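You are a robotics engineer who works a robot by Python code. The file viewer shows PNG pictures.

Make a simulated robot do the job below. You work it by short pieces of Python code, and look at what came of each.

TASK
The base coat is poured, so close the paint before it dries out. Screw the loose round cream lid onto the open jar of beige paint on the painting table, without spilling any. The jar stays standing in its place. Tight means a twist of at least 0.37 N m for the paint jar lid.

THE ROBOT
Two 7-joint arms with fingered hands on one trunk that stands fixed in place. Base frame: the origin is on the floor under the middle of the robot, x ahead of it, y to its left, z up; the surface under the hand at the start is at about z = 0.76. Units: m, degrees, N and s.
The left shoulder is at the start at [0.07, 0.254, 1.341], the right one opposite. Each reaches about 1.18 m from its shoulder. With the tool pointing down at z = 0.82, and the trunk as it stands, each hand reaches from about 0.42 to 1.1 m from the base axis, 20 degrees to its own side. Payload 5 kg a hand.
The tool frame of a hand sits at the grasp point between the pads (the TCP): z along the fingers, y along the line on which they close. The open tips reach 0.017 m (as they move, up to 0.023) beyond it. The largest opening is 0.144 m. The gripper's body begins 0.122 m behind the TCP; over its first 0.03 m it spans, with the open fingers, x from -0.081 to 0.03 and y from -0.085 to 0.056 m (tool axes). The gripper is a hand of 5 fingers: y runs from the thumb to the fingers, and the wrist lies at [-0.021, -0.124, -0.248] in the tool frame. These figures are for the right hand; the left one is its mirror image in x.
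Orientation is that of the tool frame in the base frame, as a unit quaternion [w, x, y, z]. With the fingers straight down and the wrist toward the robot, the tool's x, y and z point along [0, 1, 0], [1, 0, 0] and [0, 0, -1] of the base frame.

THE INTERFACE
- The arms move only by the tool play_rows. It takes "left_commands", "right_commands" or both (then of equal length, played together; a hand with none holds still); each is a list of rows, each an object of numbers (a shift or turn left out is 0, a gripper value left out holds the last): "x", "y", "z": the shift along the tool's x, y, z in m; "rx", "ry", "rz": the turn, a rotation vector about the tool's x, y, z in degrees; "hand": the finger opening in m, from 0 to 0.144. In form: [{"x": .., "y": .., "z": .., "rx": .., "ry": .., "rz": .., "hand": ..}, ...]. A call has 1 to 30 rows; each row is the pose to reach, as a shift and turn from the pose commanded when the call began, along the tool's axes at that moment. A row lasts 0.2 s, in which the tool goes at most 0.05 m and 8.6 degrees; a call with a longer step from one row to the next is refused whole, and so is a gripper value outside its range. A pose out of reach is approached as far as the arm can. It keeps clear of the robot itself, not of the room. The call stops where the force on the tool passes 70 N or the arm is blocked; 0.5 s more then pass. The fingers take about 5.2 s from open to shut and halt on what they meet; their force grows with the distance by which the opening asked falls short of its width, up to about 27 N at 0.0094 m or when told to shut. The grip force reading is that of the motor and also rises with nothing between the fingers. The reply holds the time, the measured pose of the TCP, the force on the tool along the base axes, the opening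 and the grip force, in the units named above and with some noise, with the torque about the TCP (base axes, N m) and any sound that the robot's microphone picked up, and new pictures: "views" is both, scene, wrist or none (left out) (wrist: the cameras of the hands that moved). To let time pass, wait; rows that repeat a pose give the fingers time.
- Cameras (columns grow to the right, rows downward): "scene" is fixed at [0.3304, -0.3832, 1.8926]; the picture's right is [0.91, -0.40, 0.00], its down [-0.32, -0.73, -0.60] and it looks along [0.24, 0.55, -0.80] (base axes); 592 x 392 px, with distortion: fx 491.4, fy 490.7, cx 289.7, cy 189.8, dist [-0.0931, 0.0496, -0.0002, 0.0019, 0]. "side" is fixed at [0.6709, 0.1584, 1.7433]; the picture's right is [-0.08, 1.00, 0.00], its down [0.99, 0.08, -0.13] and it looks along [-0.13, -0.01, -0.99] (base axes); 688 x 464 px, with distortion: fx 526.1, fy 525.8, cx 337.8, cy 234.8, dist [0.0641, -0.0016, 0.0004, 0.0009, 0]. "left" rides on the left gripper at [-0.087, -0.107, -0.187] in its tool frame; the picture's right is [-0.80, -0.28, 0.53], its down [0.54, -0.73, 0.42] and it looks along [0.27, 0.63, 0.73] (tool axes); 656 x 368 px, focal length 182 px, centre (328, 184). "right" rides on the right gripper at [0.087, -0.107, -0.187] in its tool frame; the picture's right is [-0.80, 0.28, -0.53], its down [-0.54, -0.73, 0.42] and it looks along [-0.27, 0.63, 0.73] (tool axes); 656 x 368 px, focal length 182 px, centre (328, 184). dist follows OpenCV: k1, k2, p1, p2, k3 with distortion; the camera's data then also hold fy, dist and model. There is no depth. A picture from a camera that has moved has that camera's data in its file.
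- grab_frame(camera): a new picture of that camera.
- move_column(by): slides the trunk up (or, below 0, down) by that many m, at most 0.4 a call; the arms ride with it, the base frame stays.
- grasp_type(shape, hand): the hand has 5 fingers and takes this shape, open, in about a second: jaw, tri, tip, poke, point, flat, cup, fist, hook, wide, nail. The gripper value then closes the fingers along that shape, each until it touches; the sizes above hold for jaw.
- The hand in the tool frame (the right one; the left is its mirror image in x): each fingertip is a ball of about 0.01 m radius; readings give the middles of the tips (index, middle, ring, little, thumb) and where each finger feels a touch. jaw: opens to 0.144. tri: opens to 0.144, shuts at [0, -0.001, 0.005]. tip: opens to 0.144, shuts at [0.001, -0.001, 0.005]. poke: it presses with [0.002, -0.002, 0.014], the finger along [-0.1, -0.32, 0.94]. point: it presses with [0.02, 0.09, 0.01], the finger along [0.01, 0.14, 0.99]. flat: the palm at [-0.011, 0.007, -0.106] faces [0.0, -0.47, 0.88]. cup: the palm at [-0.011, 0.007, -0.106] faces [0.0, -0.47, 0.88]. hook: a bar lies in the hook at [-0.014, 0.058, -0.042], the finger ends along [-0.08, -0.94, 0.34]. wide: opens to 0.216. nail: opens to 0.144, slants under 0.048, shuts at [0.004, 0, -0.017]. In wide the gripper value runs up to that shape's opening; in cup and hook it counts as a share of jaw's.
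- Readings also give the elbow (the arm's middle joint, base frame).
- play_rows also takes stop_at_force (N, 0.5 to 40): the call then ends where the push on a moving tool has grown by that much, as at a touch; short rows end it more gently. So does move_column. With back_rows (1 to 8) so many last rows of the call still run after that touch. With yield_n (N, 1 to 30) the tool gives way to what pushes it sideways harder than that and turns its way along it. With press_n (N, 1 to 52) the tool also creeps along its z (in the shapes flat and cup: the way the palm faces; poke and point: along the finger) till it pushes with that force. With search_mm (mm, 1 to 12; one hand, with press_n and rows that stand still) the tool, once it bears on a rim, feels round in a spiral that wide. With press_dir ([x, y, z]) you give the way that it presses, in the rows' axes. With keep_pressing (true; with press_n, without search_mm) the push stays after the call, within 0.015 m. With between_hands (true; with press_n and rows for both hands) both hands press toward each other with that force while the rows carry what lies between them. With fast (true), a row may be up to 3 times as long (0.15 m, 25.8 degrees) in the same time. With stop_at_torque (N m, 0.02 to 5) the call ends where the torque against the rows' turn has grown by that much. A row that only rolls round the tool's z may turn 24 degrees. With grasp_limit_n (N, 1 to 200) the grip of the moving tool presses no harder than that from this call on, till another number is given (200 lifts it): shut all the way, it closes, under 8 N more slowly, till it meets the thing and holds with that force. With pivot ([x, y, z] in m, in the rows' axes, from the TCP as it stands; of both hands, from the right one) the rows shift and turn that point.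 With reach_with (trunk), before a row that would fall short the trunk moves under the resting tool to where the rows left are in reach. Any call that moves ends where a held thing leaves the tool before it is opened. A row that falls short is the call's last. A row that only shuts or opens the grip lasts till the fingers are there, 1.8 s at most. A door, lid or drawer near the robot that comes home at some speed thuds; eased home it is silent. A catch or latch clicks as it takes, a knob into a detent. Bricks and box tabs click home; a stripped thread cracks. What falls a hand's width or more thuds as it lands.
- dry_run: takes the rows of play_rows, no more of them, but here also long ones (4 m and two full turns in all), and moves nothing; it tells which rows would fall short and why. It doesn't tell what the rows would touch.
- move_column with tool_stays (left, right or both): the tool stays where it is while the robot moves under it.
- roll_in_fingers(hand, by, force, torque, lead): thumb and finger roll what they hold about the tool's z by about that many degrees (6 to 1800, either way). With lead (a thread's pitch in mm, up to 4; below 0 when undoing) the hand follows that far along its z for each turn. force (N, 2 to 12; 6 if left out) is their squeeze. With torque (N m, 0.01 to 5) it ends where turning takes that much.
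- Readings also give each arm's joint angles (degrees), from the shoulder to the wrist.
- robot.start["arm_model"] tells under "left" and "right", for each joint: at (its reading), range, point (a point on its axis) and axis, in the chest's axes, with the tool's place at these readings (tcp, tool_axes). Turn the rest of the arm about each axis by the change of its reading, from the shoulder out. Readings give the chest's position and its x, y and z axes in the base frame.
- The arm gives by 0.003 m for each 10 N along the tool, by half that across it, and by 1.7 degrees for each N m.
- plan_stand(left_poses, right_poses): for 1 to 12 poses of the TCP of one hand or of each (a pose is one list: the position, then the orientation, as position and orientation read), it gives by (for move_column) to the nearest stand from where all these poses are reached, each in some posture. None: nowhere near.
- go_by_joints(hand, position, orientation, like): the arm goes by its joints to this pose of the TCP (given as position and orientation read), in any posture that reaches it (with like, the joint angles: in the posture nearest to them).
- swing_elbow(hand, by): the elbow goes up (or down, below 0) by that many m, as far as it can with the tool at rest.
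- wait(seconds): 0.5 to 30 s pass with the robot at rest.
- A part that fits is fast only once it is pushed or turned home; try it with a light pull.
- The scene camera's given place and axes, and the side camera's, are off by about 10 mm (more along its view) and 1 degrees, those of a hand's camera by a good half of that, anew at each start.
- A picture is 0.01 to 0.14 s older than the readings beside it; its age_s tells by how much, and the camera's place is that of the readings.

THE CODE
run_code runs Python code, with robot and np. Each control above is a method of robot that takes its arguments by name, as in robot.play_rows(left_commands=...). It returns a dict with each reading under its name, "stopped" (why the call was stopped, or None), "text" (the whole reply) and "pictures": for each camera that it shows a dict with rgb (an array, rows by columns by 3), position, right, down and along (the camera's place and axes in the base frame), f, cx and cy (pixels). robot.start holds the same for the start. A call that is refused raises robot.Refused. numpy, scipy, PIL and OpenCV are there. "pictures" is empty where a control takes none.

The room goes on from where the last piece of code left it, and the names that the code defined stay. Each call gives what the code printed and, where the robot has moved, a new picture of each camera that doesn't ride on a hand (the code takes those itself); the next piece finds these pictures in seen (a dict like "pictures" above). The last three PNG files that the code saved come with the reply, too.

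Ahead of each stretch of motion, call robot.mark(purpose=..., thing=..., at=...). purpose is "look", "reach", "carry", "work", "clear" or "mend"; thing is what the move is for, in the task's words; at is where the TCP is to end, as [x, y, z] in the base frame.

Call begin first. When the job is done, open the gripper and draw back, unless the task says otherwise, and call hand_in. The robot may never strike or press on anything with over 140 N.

Request:
begin()

```text
The code runs in /workdir/runs/start0.
time: 0.0
left_position: [0.4493, 0.4608, 0.9795]
left_orientation: [-0.001, 0.707, 0.707, 0.0]
left_ft_force: [0.2, 0.1, 0.2]
left_torque: [0.03, 0.04, 0.02]
left_gripper_width: 0.1435
left_grasp_force: 0.1
left_shape: jaw
left_fingertips: [[-0.0091, 0.0812, 0.0046], [0.0157, 0.0826, 0.0059], [0.0386, 0.0826, -0.0005], [0.0606, 0.0799, -0.026], [0.0, -0.0831, 0.0034]]
left_joint angles: [-23.5, 38.9, 32.8, 142.9, 47.0, -87.9, 14.2]
left_elbow: [-0.0435, 0.5641, 1.0059]
right_position: [0.8336, 0.0049, 0.9793]
right_orientation: [0.0, 0.707, 0.707, -0.001]
right_ft_force: [0.2, -0.4, -0.2]
right_torque: [-0.01, 0.01, 0.0]
right_gripper_width: 0.1439
right_grasp_force: 0.1
right_shape: jaw
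right_fingertips: [[0.0084, 0.0809, 0.0051], [-0.016, 0.0815, 0.0066], [-0.0392, 0.0831, -0.0004], [-0.0616, 0.0801, -0.026], [0.0002, -0.0836, 0.0032]]
right_joint angles: [47.6, 8.6, -42.0, 90.4, 13.3, -92.4, 41.6]
right_elbow: [0.4327, -0.2989, 1.0448]
trunk travel left (down, up): [-0.438, 0.502]
chest position: [0.0048, 0.0027, 1.3404]
chest axes: [[1.0, -0.0002, -0.0042], [0.0002, 1.0, -0.002], [0.0042, 0.002, 1.0]]
at 0 s; pictures: scene, side
```

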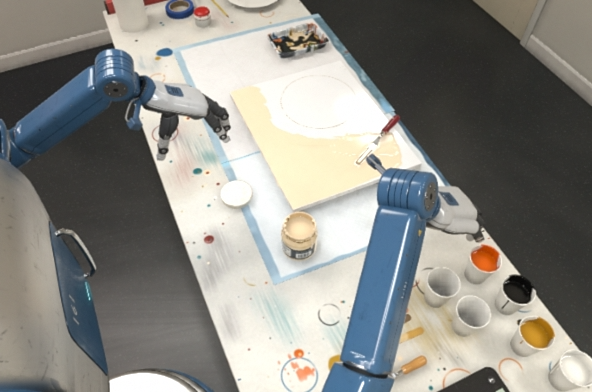

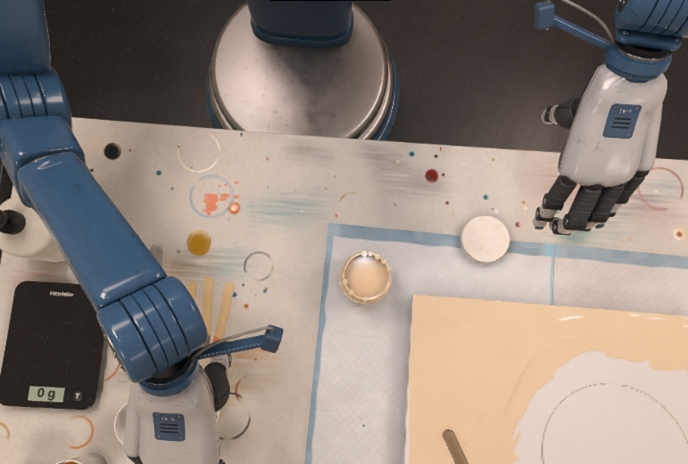

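```python
from PIL import Image
import cv2, json
print(robot.start.keys())
print(robot.start['arm_model'])
P={}
for c in ['scene','side','left','right']:
    r=robot.grab_frame(camera=c)
    p=r['pictures'][c]; P[c]=p
    print(c,{k:v for k,v in p.items() if k!='rgb'})
def crop(p,x0,y0,x1,y1,s,name):
    im=Image.fromarray(np.asarray(p['rgb']).astype(np.uint8)).crop((x0,y0,x1,y1)).resize(((x1-x0)*s,(y1-y0)*s),Image.BICUBIC); im.save(name)
crop(P['scene'],205,165,345,275,8,'a.png')
crop(P['side'],325,200,525,320,6,'b.png')
Image.fromarray(np.vstack([P['left']['rgb'],P['right']['rgb']])).resize((1312,1472)).save('c.png')
```

```text
dict_keys(['stopped', 'text', 'time', 'left_position', 'left_orientation', 'left_ft_force', 'left_torque', 'left_gripper_width', 'left_grasp_force', 'left_shape', 'left_fingertips', 'left_joint angles', 'left_elbow', 'right_position', 'right_orientation', 'right_ft_force', 'right_torque', 'right_gripper_width', 'right_grasp_force', 'right_shape', 'right_fingertips', 'right_joint angles', 'right_elbow', 'trunk travel left (down, up)', 'chest position', 'chest axes', 'pictures', 'arm_model'])
{'left': {'at': [-23.46, 38.92, 32.83, 142.9, 47.0, -87.91, 14.25], 'range': [[-66.0, 170.0], [-23.0, 147.0], [-147.0, 147.0], [2.0, 144.0], [-164.0, 164.0], [-115.0, 115.0], [-172.0, 172.0]], 'point': [[0.0644, 0.169, 0.001], [0.0644, 0.2511, 0.0012], [0.0213, 0.3395, -0.099], [-0.0473, 0.5606, -0.3334], [0.0811, 0.5515, -0.2718], [0.3136, 0.4787, -0.1077], [0.347, 0.4789, -0.1514]], 'axis': [[0.0, -1.0, -0.002], [0.919, 0.0008, -0.3942], [0.3067, -0.6297, 0.7137], [0.2901, -0.6524, -0.7002], [-0.7914, 0.2478, -0.5588], [-0.1956, -0.9687, -0.1525], [-0.6076, -0.0024, 0.7943]], 'slides': [False, False, False, False, False, False, False], 'tcp': [0.4396, 0.4582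, -0.3551], 'tool_axes': [[0.0001, 1.0, 0.0031], [1.0, -0.0002, 0.0072], [0.0072, 0.0031, -1.0]]}, 'right': {'at': [47.58, 8.58, -42.0, 90.36, 13.33, -92.39, 41.58], 'range': [[-66.0, 170.0], [-23.0, 147.0], [-147.0, 147.0], [2.0, 144.0], [-164.0, 164.0], [-115.0, 115.0], [-172.0, 172.0]], 'point': [[0.0644, -0.1743, 0.0004], [0.0644, -0.2564, 0.0002], [0.1673, -0.2771, -0.0931], [0.4275, -0.3023, -0.2936], [0.5319, -0.2159, -0.2492], [0.6989, -0.0215, -0.1056], [0.7323, -0.0214, -0.1492]], 'axis': [[0.0, -1.0, -0.002], [-0.6714, 0.0015, -0.7411], [0.7328, -0.1478, -0.6642], [0.3672, -0.7359, 0.5689], [0.5683, 0.6616, 0.4891], [0.5271, -0.7492, 0.4011], [0.6076, 0.0022, -0.7942]], 'slides': [False, False, False, False, False, False, False], 'tcp': [0.825, 0.0005, -0.3528], 'tool_axes': [[0.0001, 1.0, 0.0029], [1.0, -0.0001, 0.0073], [0.0073, 0.0029, -1.0]]}}
scene {'position': array([ 0.3304, -0.3832,  1.8926]), 'right': array([ 0.9149, -0.4036,  0.    ]), 'down': array([-0.3236, -0.7335, -0.5977]), 'along': array([ 0.2412,  0.5469, -0.8017]), 'f': 491.4, 'cx': 289.7, 'cy': 189.8, 'fy': 490.7, 'dist': array([-0.0931,  0.0496, -0.0002,  0.0019,  0.    ]), 'model': 'radial', 'age_s': 0.122}
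side {'position': array([0.6709, 0.1584, 1.7433]), 'right': array([-0.0758,  0.9971,  0.    ]), 'down': array([ 0.9884,  0.0751, -0.1319]), 'along': array([-0.1315, -0.01  , -0.9913]), 'f': 526.1, 'cx': 337.8, 'cy': 234.8, 'fy': 525.8, 'dist': array([ 0.0641, -0.0016,  0.0004,  0.0009,  0.    ]), 'model': 'radial', 'age_s': 0.078}
left {'position': array([0.3416, 0.3744, 1.1666]), 'right': array([-0.285 , -0.7969, -0.5326]), 'down': array([-0.7266,  0.542 , -0.4222]), 'along': array([ 0.6251,  0.2667, -0.7336]), 'f': 181.9, 'cx': 328.0, 'cy': 184.0, 'age_s': 0.04}
right {'position': array([0.7256, 0.0923, 1.1673]), 'right': array([ 0.2832, -0.7956,  0.5355]), 'down': array([-0.7257, -0.5428, -0.4228]), 'along': array([ 0.6271, -0.2689, -0.7311]), 'f': 181.9, 'cx': 328.0, 'cy': 184.0, 'age_s': 0.043}
at 0 s; pictures: a.png, b.png, c.png
```

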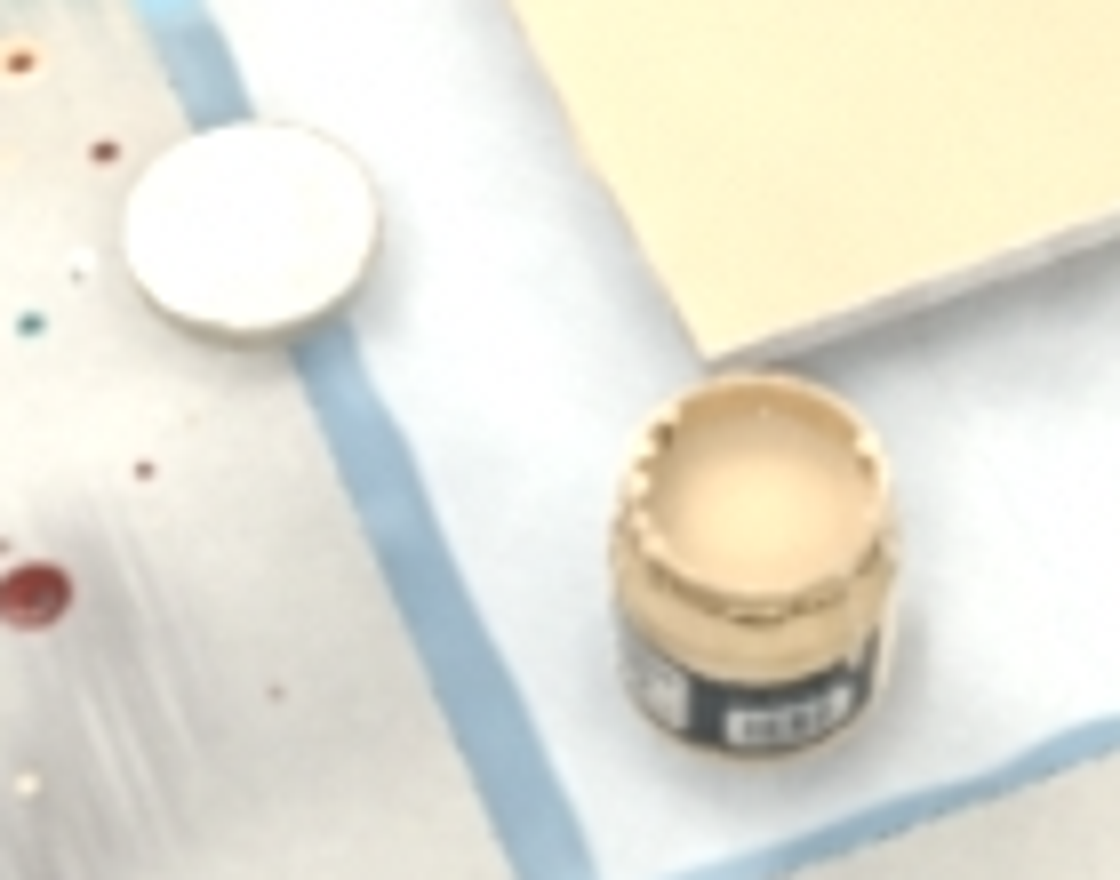

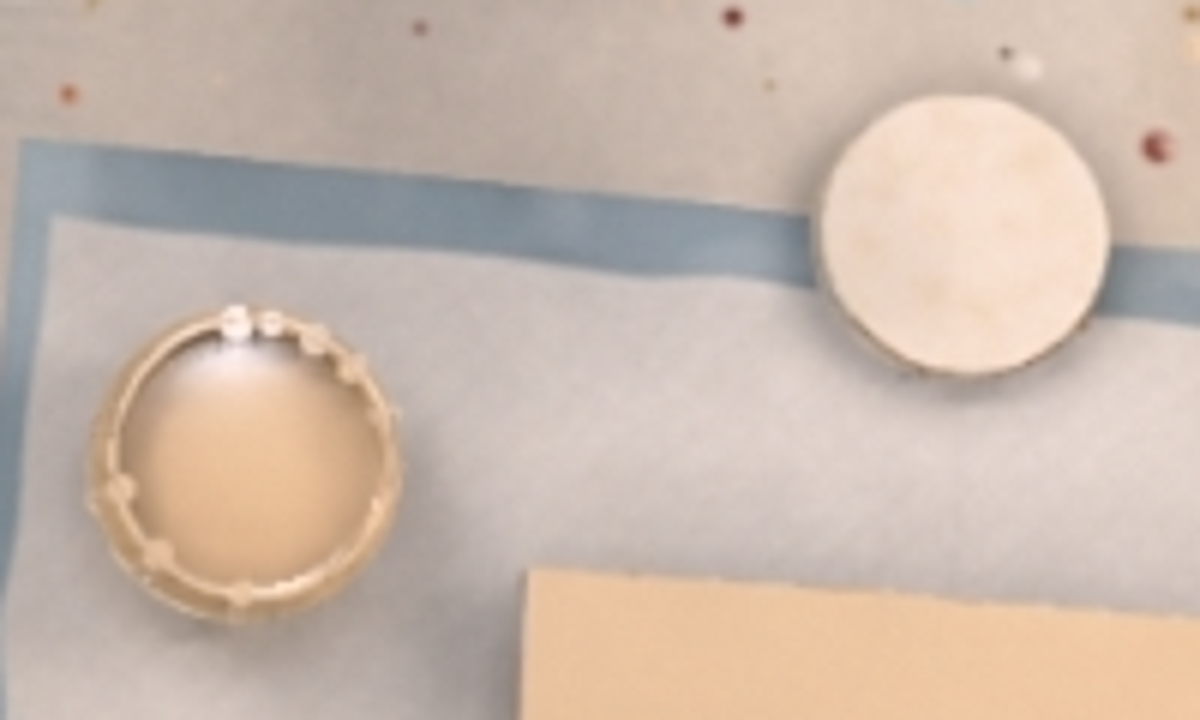

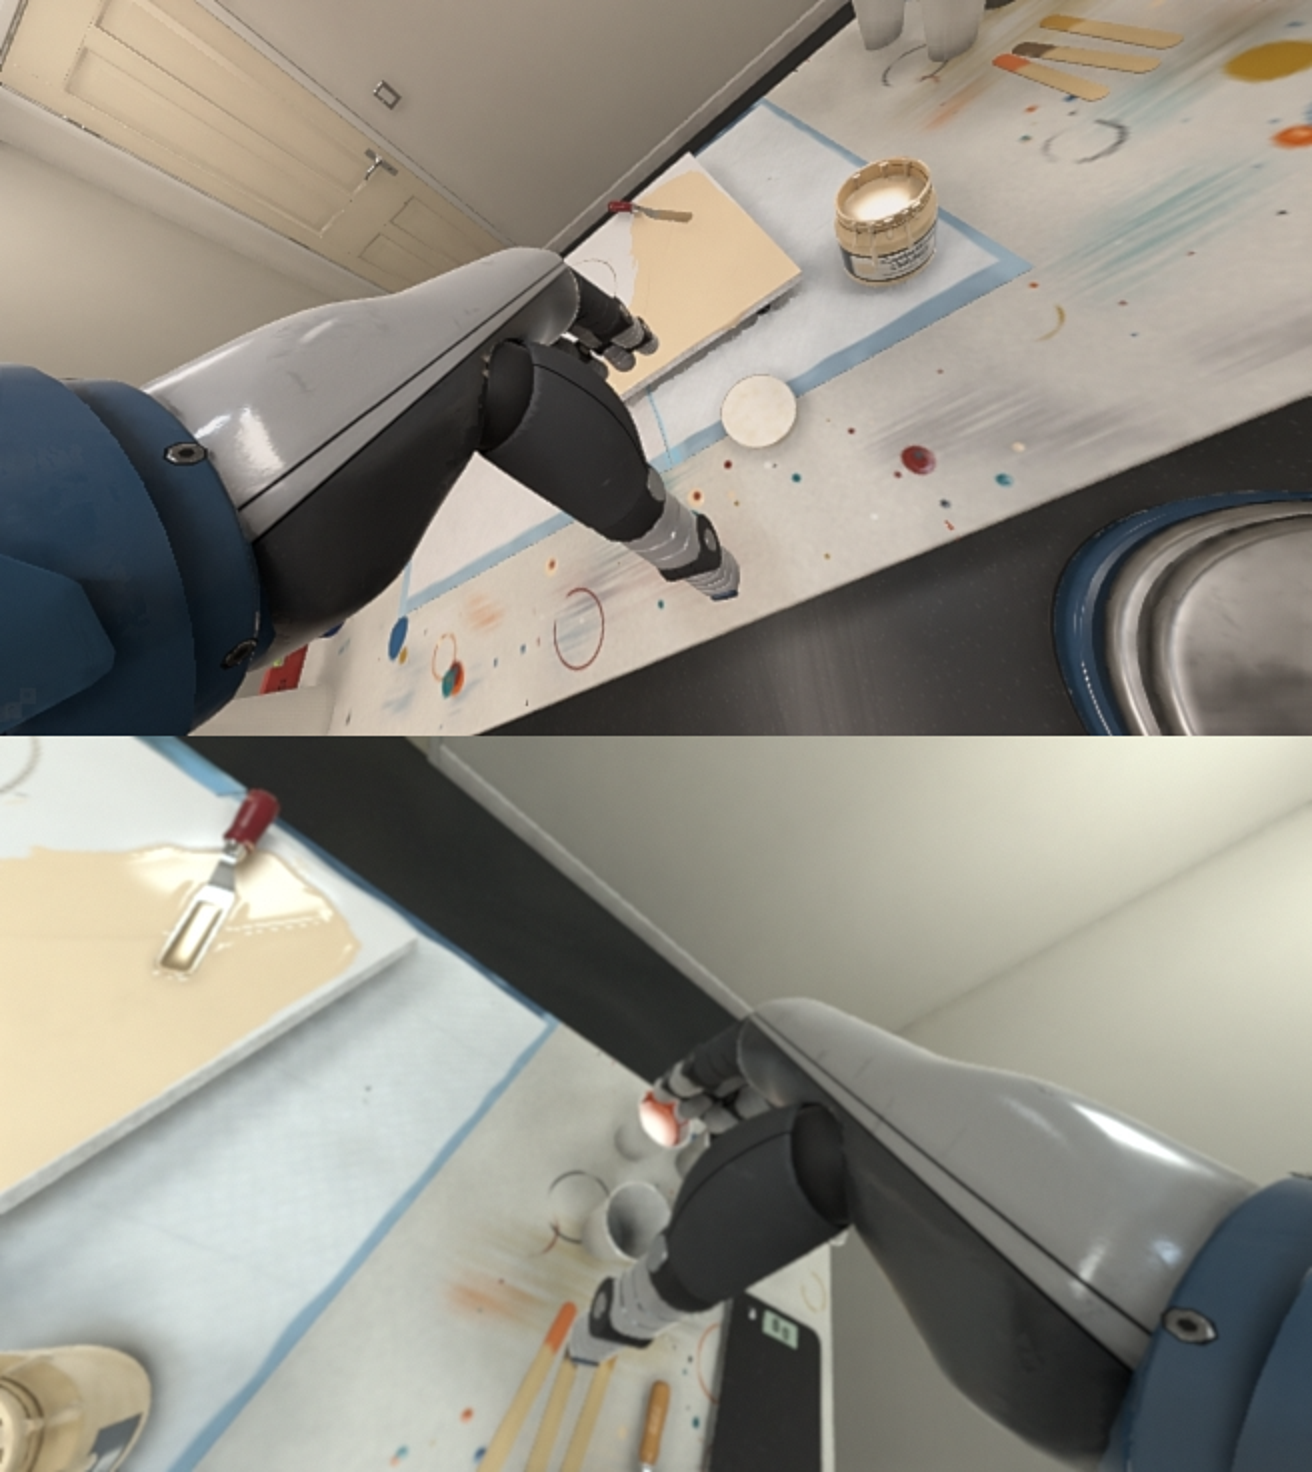

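```python
from scipy.spatial.transform import Rotation as Rot
from scipy.optimize import least_squares
np.set_printoptions(precision=4,suppress=True)
def KD(p):
    K=np.array([[p['f'],0,p['cx']],[0,p.get('fy',p['f']),p['cy']],[0,0,1.]])
    D=np.array(p.get('dist',np.zeros(5)),float)
    return K,D
def Rc(p):
    M=np.array([p['right'],p['down'],p['along']],float)
    u,s,vt=np.linalg.svd(M); return u@vt
def ray(p,uv):
    K,D=KD(p)
    n=cv2.undistortPoints(np.array([[uv]],float),K,D)[0,0]
    d=Rc(p).T@np.array([n[0],n[1],1.]); return np.array(p['position'],float),d/np.linalg.norm(d)
def proj(p,X):
    K,D=KD(p); X=np.atleast_2d(X)
    Xc=(X-np.array(p['position']))@Rc(p).T
    uv,_=cv2.projectPoints(Xc,np.zeros(3),np.zeros(3),K,D); return uv[:,0]
def onz(p,uv,z):
    o,d=ray(p,uv); return o+d*(z-o[2])/d[2]
def tri(obs):
    A=np.zeros((3,3));b=np.zeros(3);rs=[ray(p,uv) for p,uv in obs]
    for o,d in rs:
        M=np.eye(3)-np.outer(d,d);A+=M;b+=M@o
    X=np.linalg.solve(A,b)
    return X,[round(float(np.linalg.norm(np.cross(X-o,d))),4) for o,d in rs]
sc=lambda x,y:(205+(x+.5)/8-.5,165+(y+.5)/8-.5)
sd=lambda x,y:(325+(x+.5)/6-.5,200+(y+.5)/6-.5)
lf=lambda x,y:((x+.5)/2-.5,(y+.5)/2-.5)
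for n,a,b,c in [('lid',(251,226),(965,234),(758,410)),('rim',(761,482),(252,459),(884,190)),('spot',(36,595),(1157,146),(918,459)),('sp2',(105,152),(733,16),(851,431)),('sp3',(145,470),None,None),('canvas',(708,360),(528,570),(801,271))]:
    if b is None: continue
    print(n,tri([(P['scene'],sc(*a)),(P['side'],sd(*b)),(P['left'],lf(*c))]), tri([(P['scene'],sc(*a)),(P['side'],sd(*b))]))
crop(P['left'],340,50,540,250,6,'a.png')
crop(P['scene'],130,100,430,392,4,'b.png')
crop(P['side'],150,120,600,380,3,'c.png')
```

```text
lid (array([0.5266, 0.4178, 0.7905]), [0.0063, 0.0046, 0.002]) (array([0.5257, 0.4218, 0.7822]), [0.005, 0.005])
rim (array([0.6183, 0.2035, 0.8711]), [0.0022, 0.0023, 0.0005]) (array([0.6184, 0.2035, 0.8717]), [0.0022, 0.0022])
spot (array([0.4422, 0.3777, 0.763 ]), [0.0569, 0.1142, 0.0636]) (array([0.4258, 0.62  , 0.3105]), [0.0155, 0.0155])
sp2 (array([0.4629, 0.3544, 0.8884]), [0.0326, 0.0386, 0.0312]) (array([0.4814, 0.3258, 0.9546]), [0.0255, 0.0255])
canvas (array([0.6409, 0.29  , 0.8116]), [0.0036, 0.0029, 0.0022]) (array([0.6404, 0.2899, 0.8095]), [0.003, 0.003])
at 0 s; pictures: a.png, b.png, c.png
```

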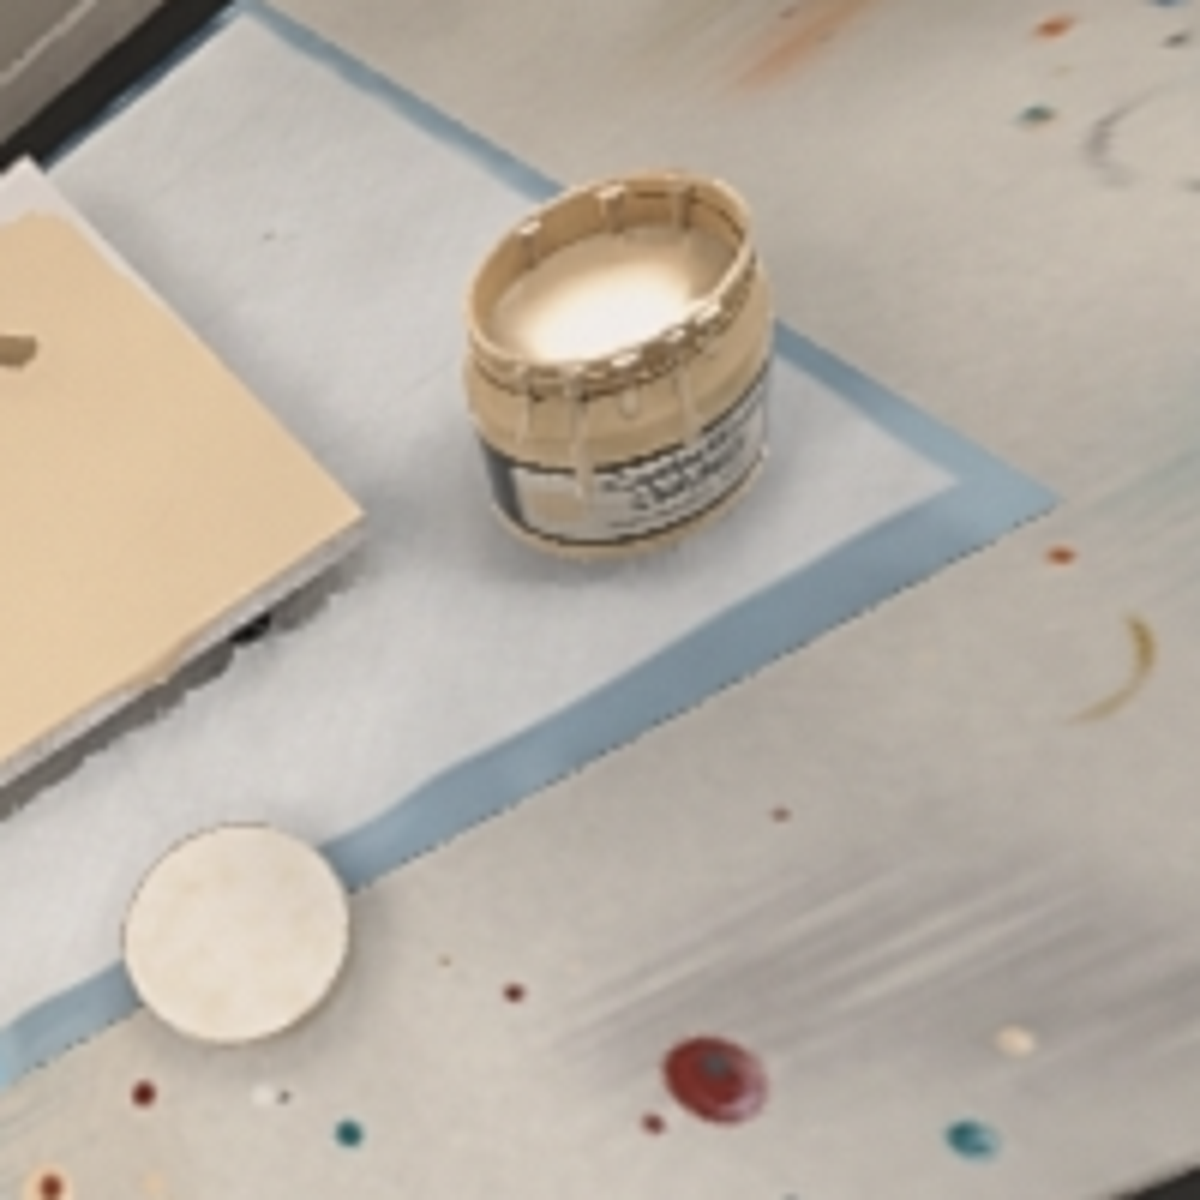

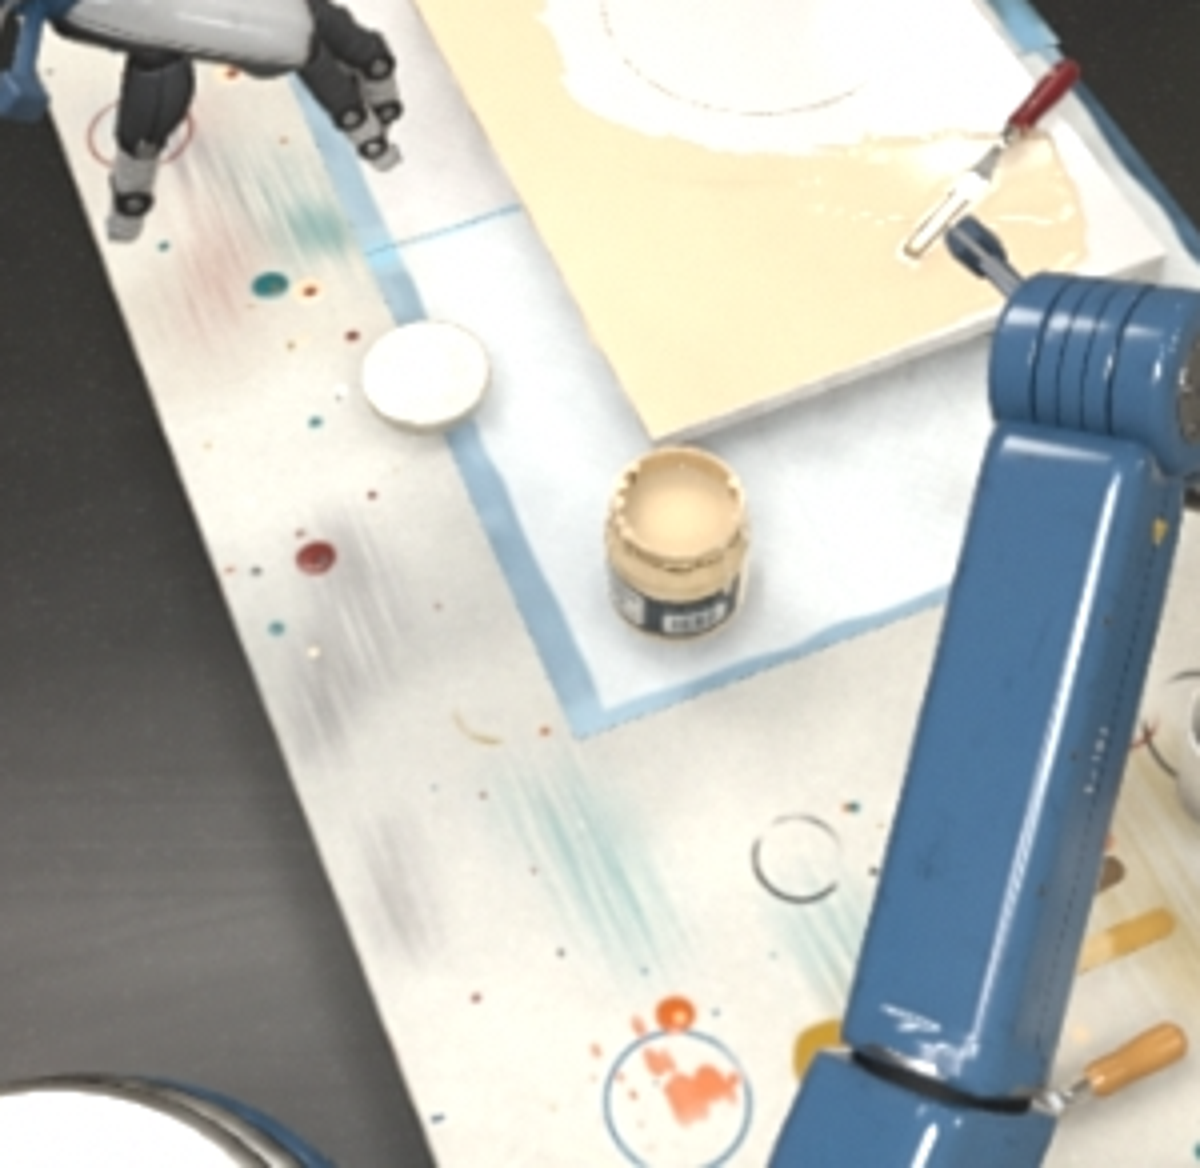

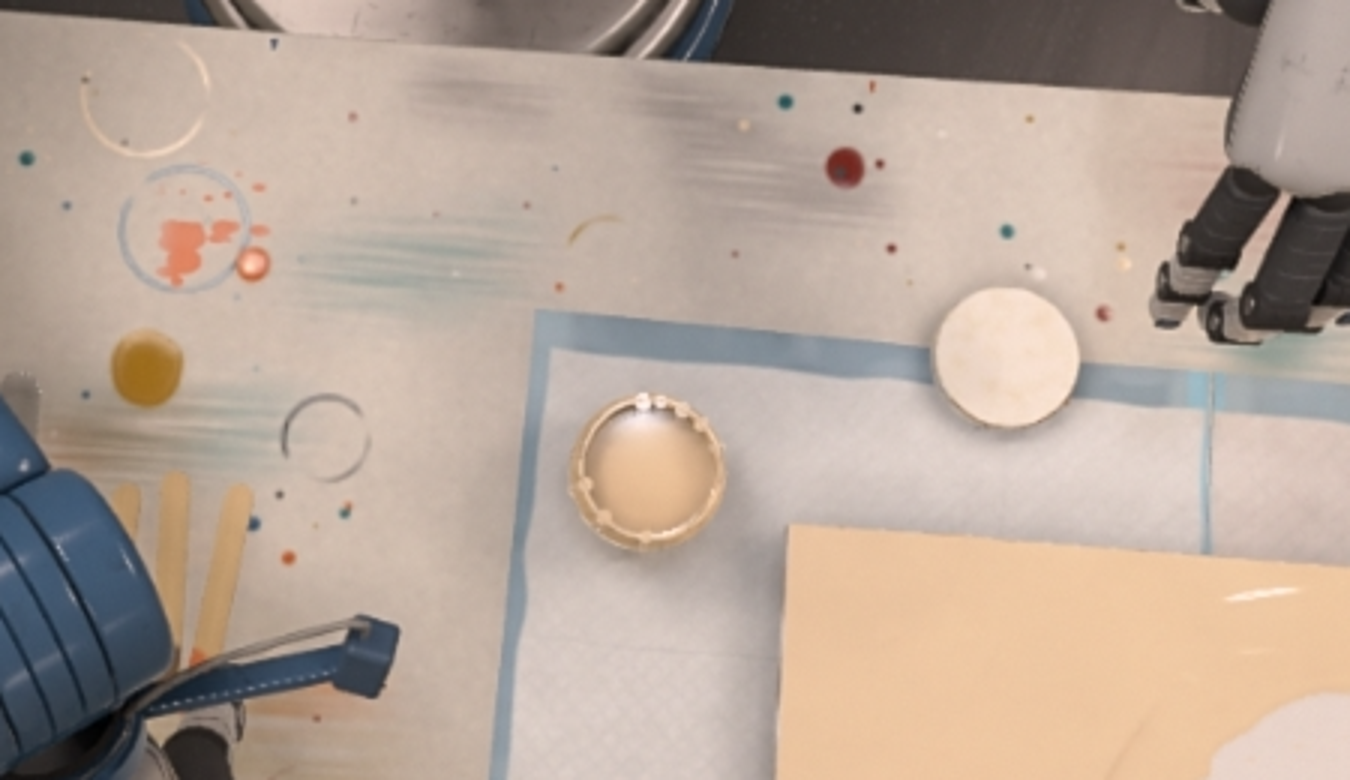

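```python
def un(x0,y0,s): return lambda x,y:(x0+(x+.5)/s-.5,y0+(y+.5)/s-.5)
S4=un(130,100,4);D3=un(150,120,3);L6=un(340,50,6);L2=un(0,0,2);R2=lambda x,y:L2(x,y-736)
V={'scene':('scene',P['scene']),'side':('side',P['side']),'l0':('left',P['left']),'r0':('right',P['right'])}
F={
'bigred':{'scene':S4(316,557),'side':D3(845,167),'l0':L6(715,1079)},
'teal1':{'scene':S4(277,628),'side':D3(786,101),'l0':L6(972,1139)},
'teal2':{'scene':S4(315,422),'side':D3(1007,231),'l0':L6(348,1133)},
'dr1':{'scene':S4(372,495),'side':D3(891,248),'l0':L6(514,992)},
'dr2':{'scene':S4(352,336),'side':D3(1104,313),'l0':L6(144,1094)},
'br':{'scene':S4(438,606),'side':D3(735,254),'l0':L6(781,814)},
'or1':{'scene':S4(545,731),'side':D3(559,287),'l0':L6(1060,555)},
'padc':{'scene':S4(579,739),'side':D3(536,310),'l0':L6(1062,497)},
'ordrop':{'scene':S4(675,1013),'side':D3(253,264),'l0':L2(1296,136)},
'teal3':{'scene':S4(853,807),'side':D3(345,512),'l0':L6(1037,114),'r0':R2(400,1453)},
'or2':{'side':D3(288,557),'l0':L6(1052,26),'r0':R2(467,1414)},
'blk':{'scene':S4(256,571),'side':D3(857,108),'l0':L2(945,503)},
'yel':{'scene':S4(208,445),'side':D3(1030,119),'l0':L2(827,556)},
's16':{'scene':S4(483,795),'side':D3(526,205),'l0':L2(1123,303)},
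'or3':{'scene':S4(310,291),'l0':L6(51,1187)},
'teal4':{'scene':S4(164,246),'l0':L2(661,604)},
'*canvas':{'scene':sc(708,360),'side':sd(528,570),'l0':L6(366,516)},
'*canvas2':{'scene':S4(1165,255),'l0':L6(27,157),'r0':R2(415,938)},
'padc2':{'l0':L2(759,98),'r0':R2(558,1019)},
}
def adj(p,d):
    q=dict(p);R=Rc(p);Rn=Rot.from_rotvec(d[3:]).as_matrix()@R
    q['position']=np.array(p['position'])+R.T@d[:3];q['right'],q['down'],q['along']=Rn;return q
cams=['scene','side','left','right']
def bundle(zt0=0.76,zs=0.004,extra=None,verbose=True):
    names=list(F)
    X0=[tri([(V[v][1],uv) for v,uv in F[n].items()])[0] for n in names]
    x0=np.r_[np.zeros(24),zt0,np.ravel(X0)]
    def res(x,det=False):
        d={c:x[6*i:6*i+6] for i,c in enumerate(cams)};r=[];dd=[]
        for c in cams:
            k=1 if c in('scene','side') else .55
            r+=list(d[c][:3]/(k*np.array([.007,.007,.012])))+list(d[c][3:]/np.radians(.7*k))
        r.append((x[24]-zt0)/zs)
        Q={v:adj(p,d[c]) for v,(c,p) in V.items()}
        for i,n in enumerate(names):
            X=x[25+3*i:28+3*i]
            if n[0]!='*': r.append((X[2]-x[24])/.0007)
            for v,uv in F[n].items():
                e=proj(Q[v],X)[0]-uv; r+=list(e/.4); dd.append((n,v,e))
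        if extra:
            for v,X,uv,s in extra:
                e=proj(Q[v],X)[0]-uv; r+=list(e/s); dd.append(('x',v,e))
        return dd if det else np.array(r)
    s=least_squares(res,x0,loss='soft_l1',f_scale=2,x_scale=.01)
    x=s.x;d={c:x[6*i:6*i+6] for i,c in enumerate(cams)}
    C=np.linalg.inv(s.jac.T@s.jac)
    if verbose:
        for c in cams: print(c,d[c][:3],np.degrees(d[c][3:]))
        print('zt',x[24],np.sqrt(C[24,24]),'sd of pt0',np.sqrt(np.diag(C)[25:28]))
        print([(n,v,np.round(e,1)) for n,v,e in res(x,True) if np.linalg.norm(e)>.8])
    return d,x[24],{n:x[25+3*i:28+3*i] for i,n in enumerate(names)}
dC,zt,XF=bundle()
print(XF)
Q={v:adj(p,dC[c]) for v,(c,p) in V.items()}
for n,a,b,c in [('lid',(251,226),(965,234),(236,933)),('rim',(761,482),(252,459),(612,270))]:
    print(n,tri([(Q['scene'],sc(*a)),(Q['side'],sd(*b)),(Q['l0'],L6(*c))]))
```

```text
scene [0.0001 0.002  0.0259] [-0.0446 -0.3373  0.1363]
side [ 0.0014  0.0008 -0.0037] [ 0.2288 -0.118  -0.021 ]
left [-0.0015  0.0038 -0.0012] [ 0.2177  0.15   -0.0519]
right [0.0049 0.0004 0.0044] [-0.0701 -0.2335  0.0824]
zt 0.7609102335301121 0.0034520436994624937 sd of pt0 [0.0039 0.0033 0.0035]
[]
{'bigred': array([0.4172, 0.3222, 0.7609]), 'teal1': array([0.3769, 0.2818, 0.761 ]), 'teal2': array([0.4513, 0.4261, 0.761 ]), 'dr1': array([0.4675, 0.3539, 0.7609]), 'dr2': array([0.499 , 0.4878, 0.7608]), 'br': array([0.4783, 0.2558, 0.7608]), 'or1': array([0.508 , 0.1462, 0.7608]), 'padc': array([0.5241, 0.1323, 0.7612]), 'ordrop': array([ 0.5083, -0.0478,  0.761 ]), 'teal3': array([0.6589, 0.0243, 0.7609]), 'or2': array([ 0.6897, -0.008 ,  0.7609]), 'blk': array([0.3781, 0.3278, 0.7609]), 'yel': array([0.3773, 0.4372, 0.7609]), 's16': array([0.4566, 0.1213, 0.7608]), 'or3': array([0.4843, 0.5381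, 0.7609]), 'teal4': array([0.3978, 0.6227, 0.7609]), '*canvas': array([0.6473, 0.2938, 0.8005]), '*canvas2': array([1.0463, 0.2934, 0.8013]), 'padc2': array([1.1079, 0.1246, 0.7608])}
lid (array([0.5328, 0.4251, 0.7741]), [0.0006, 0.0007, 0.0013])
rim (array([0.6236, 0.2057, 0.8643]), [0.002, 0.0009, 0.0029])
at 0 s; pictures: none, as the robot has not moved
```

```python
from PIL import ImageDraw
def avg(c,n=6):
    ps=[robot.grab_frame(camera=c)['pictures'][c] for i in range(n)]
    p=dict(ps[-1]);p['rgb']=np.clip(np.mean([np.asarray(q['rgb'],float) for q in ps],0)+.5,0,255).astype(np.uint8)
    for k in('position','right','down','along'): p[k]=np.mean([q[k] for q in ps],0)
    return p
def circ(c,r,n=72):
    t=np.linspace(0,2*np.pi,n,endpoint=False);return np.c_[c[0]+r*np.cos(t),c[1]+r*np.sin(t),np.full(n,c[2])]
def ov(p,ctr,half,s,sets=()):
    u=proj(p,ctr)[0];x0,y0=int(u[0]-half),int(u[1]-half)
    im=Image.fromarray(np.asarray(p['rgb']).astype(np.uint8)).crop((x0,y0,x0+2*half,y0+2*half)).resize((2*half*s,2*half*s),Image.BICUBIC)
    dr=ImageDraw.Draw(im)
    for X,col in sets:
        for a,b in proj(p,X):
            a=(a-x0+.5)*s-.5;b=(b-y0+.5)*s-.5;dr.ellipse((a-1.3,b-1.3,a+1.3,b+1.3),fill=col)
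    print('crop',x0,y0,s)
    return im
def row(ims,name):
    W=sum(i.width for i in ims);H=max(i.height for i in ims);o=Image.new('RGB',(W,H));x=0
    for i in ims:o.paste(i,(x,0));x+=i.width
    o.save(name)
J=np.array([.6236,.2057]);
sets=[(circ([*J,.864],.040),'red'),(circ([*J,.761],.046),'lime'),(circ([*J,.835],.046),'blue')]
row([ov(Q['scene'],[*J,.81],32,10,sets),ov(Q['side'],[*J,.81],32,10,sets),ov(Q['l0'],[*J,.81],40,8,sets)],'a.png')
Lc=np.array([.5328,.4251])
sets2=[(circ([*Lc,.775],.044),'red'),(circ([*Lc,.761],.044),'lime')]
row([ov(Q['scene'],[*Lc,.77],20,16,sets2),ov(Q['side'],[*Lc,.77],32,10,sets2),ov(Q['l0'],[*Lc,.77],26,12,sets2)],'b.png')
ov(Q['r0'],[*J,.79],70,6,sets).save('c.png')
```

```text
crop 266 205 10
crop 332 245 10
crop 402 73 8
crop 216 173 16
crop 452 206 10
crop 352 179 12
crop -81 291 6
at 0 s; pictures: a.png, b.png, c.png
```

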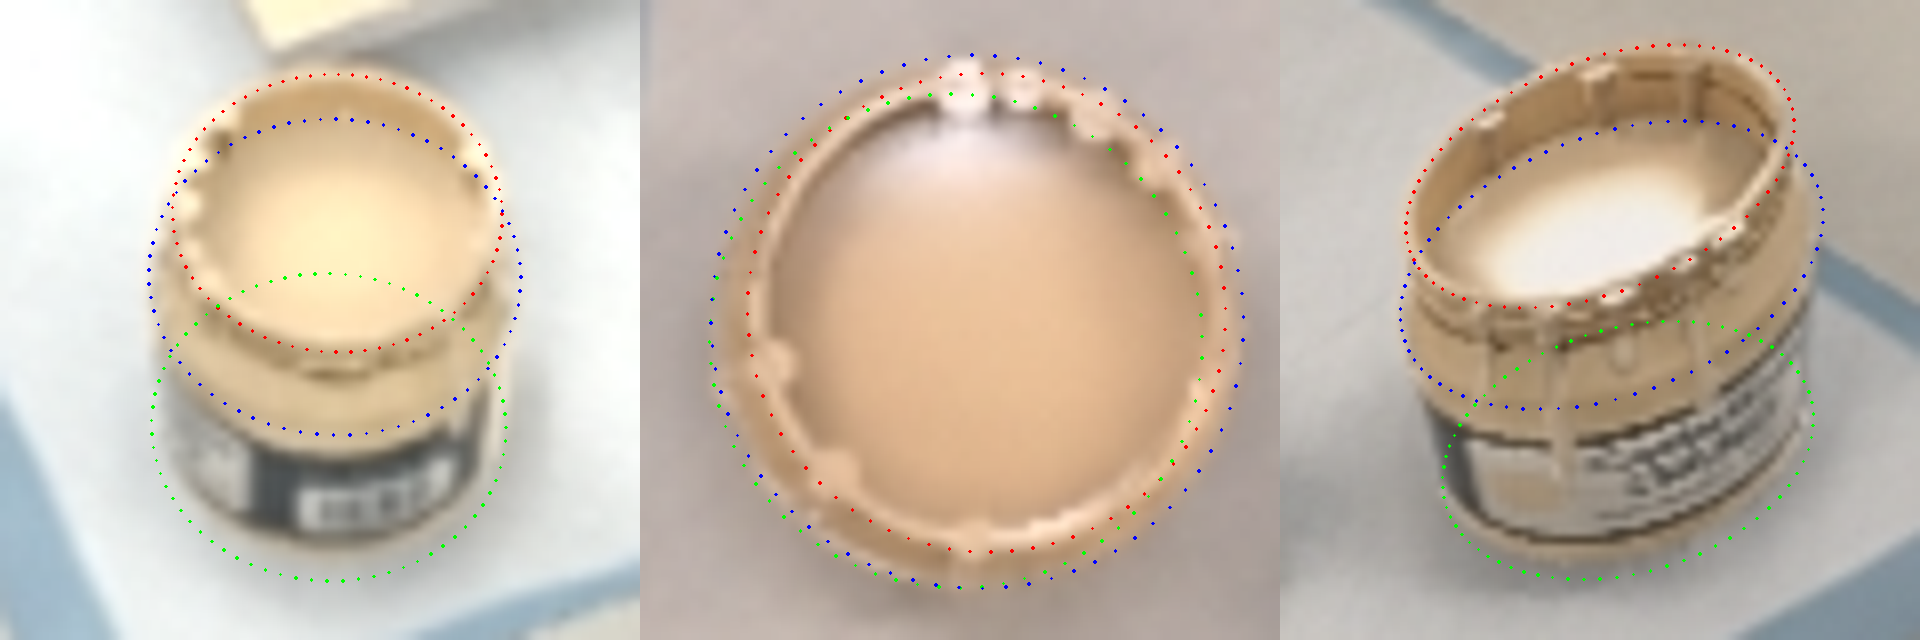

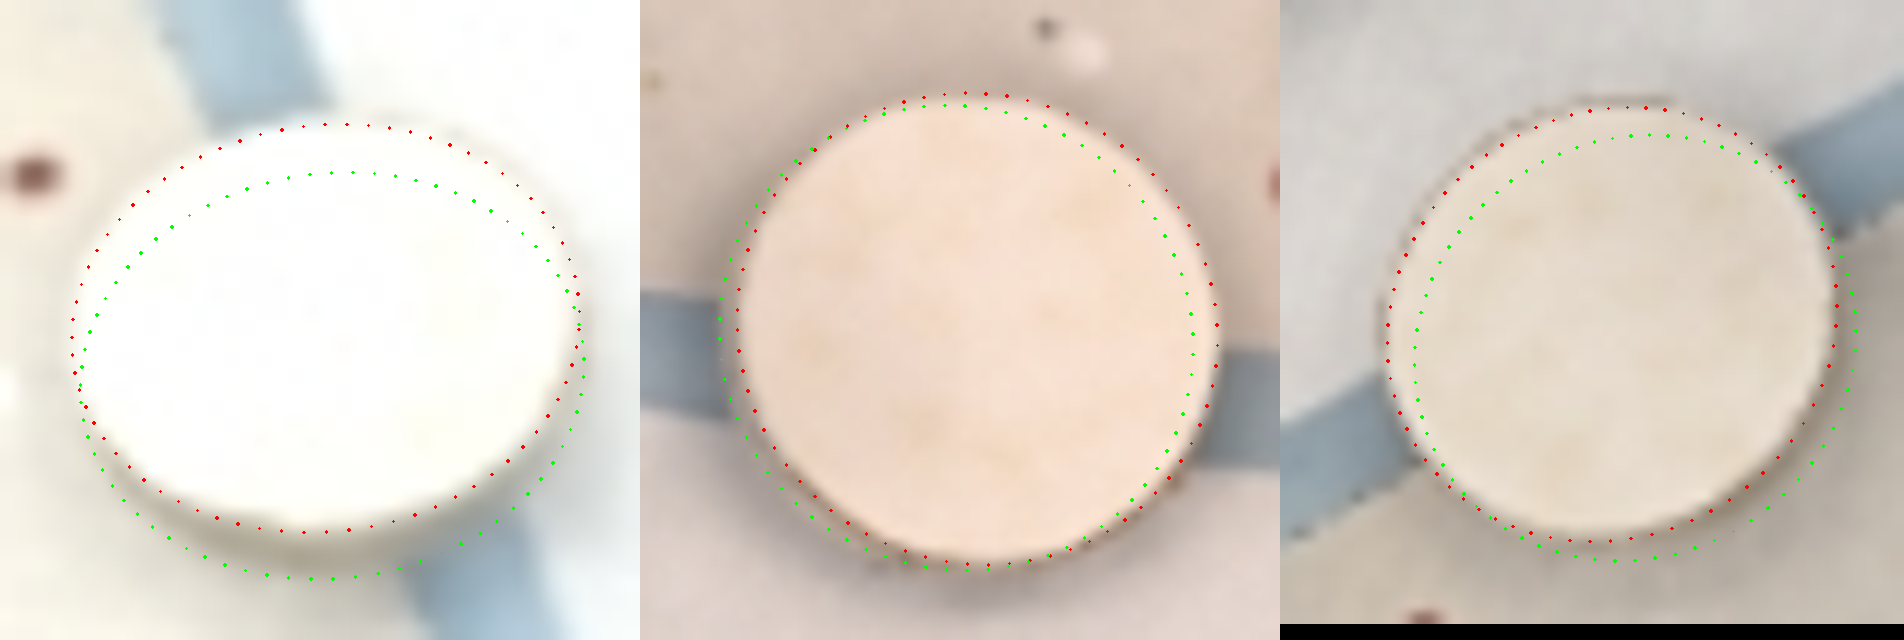

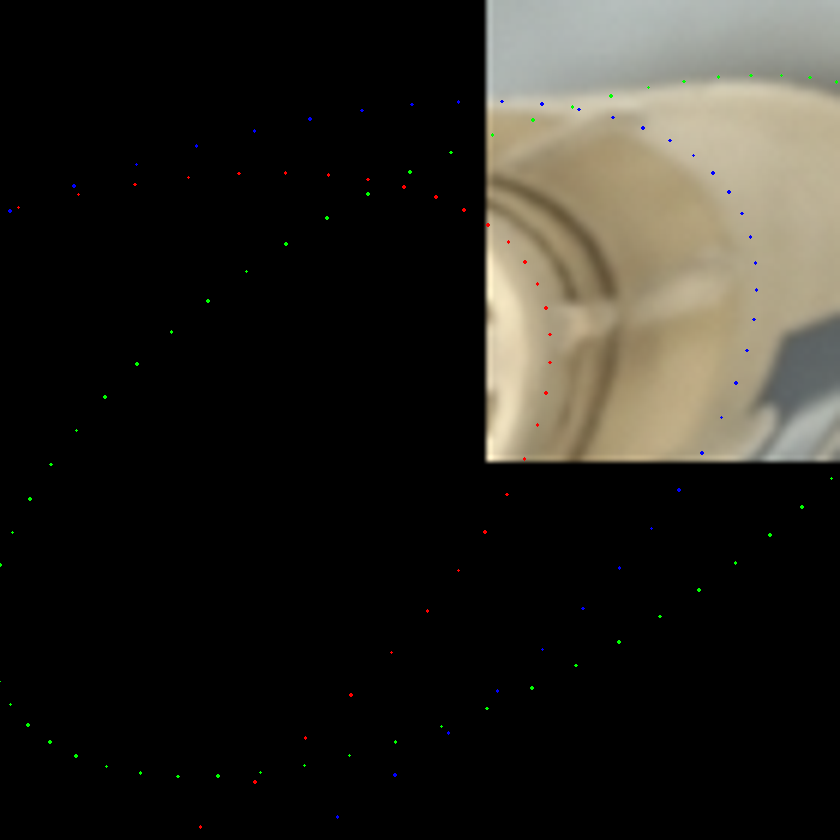

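```python
st=robot.start
def Rq(q): return Rot.from_quat([q[1],q[2],q[3],q[0]]).as_matrix()
def qR(R): q=Rot.from_matrix(R).as_quat();return [float(q[3]),float(q[0]),float(q[1]),float(q[2])]
def pose(r,h): return np.array(r[h+'_position']),Rq(r[h+'_orientation'])
def tips(r,h):
    p,R=pose(r,h);return p+np.array(r[h+'_fingertips'])@R.T
p,R=pose(st,'left')
g=np.array([[-.009,y,z] for y in np.arange(-.1,.101,.02) for z in np.arange(-.16,.021,.02)])
sets=[(tips(st,'left'),'red'),(p+g@R.T,'lime')]
ov(Q['scene'],p+[0,0,.08],65,10,sets).save('a.png')
ov(Q['side'],p+[0,0,.06],110,6,sets[:1]).save('b.png')
row([ov(Q['l0'],p+[0,0,.0],120,4,sets[:1]),ov(Q['r0'],pose(st,'right')[0],120,4,[(tips(st,'right'),'red')])],'c.png')
```

```text
crop 121 55 10
crop 459 46 6
crop 209 98 4
crop 202 103 4
at 0 s; pictures: a.png, b.png, c.png
```

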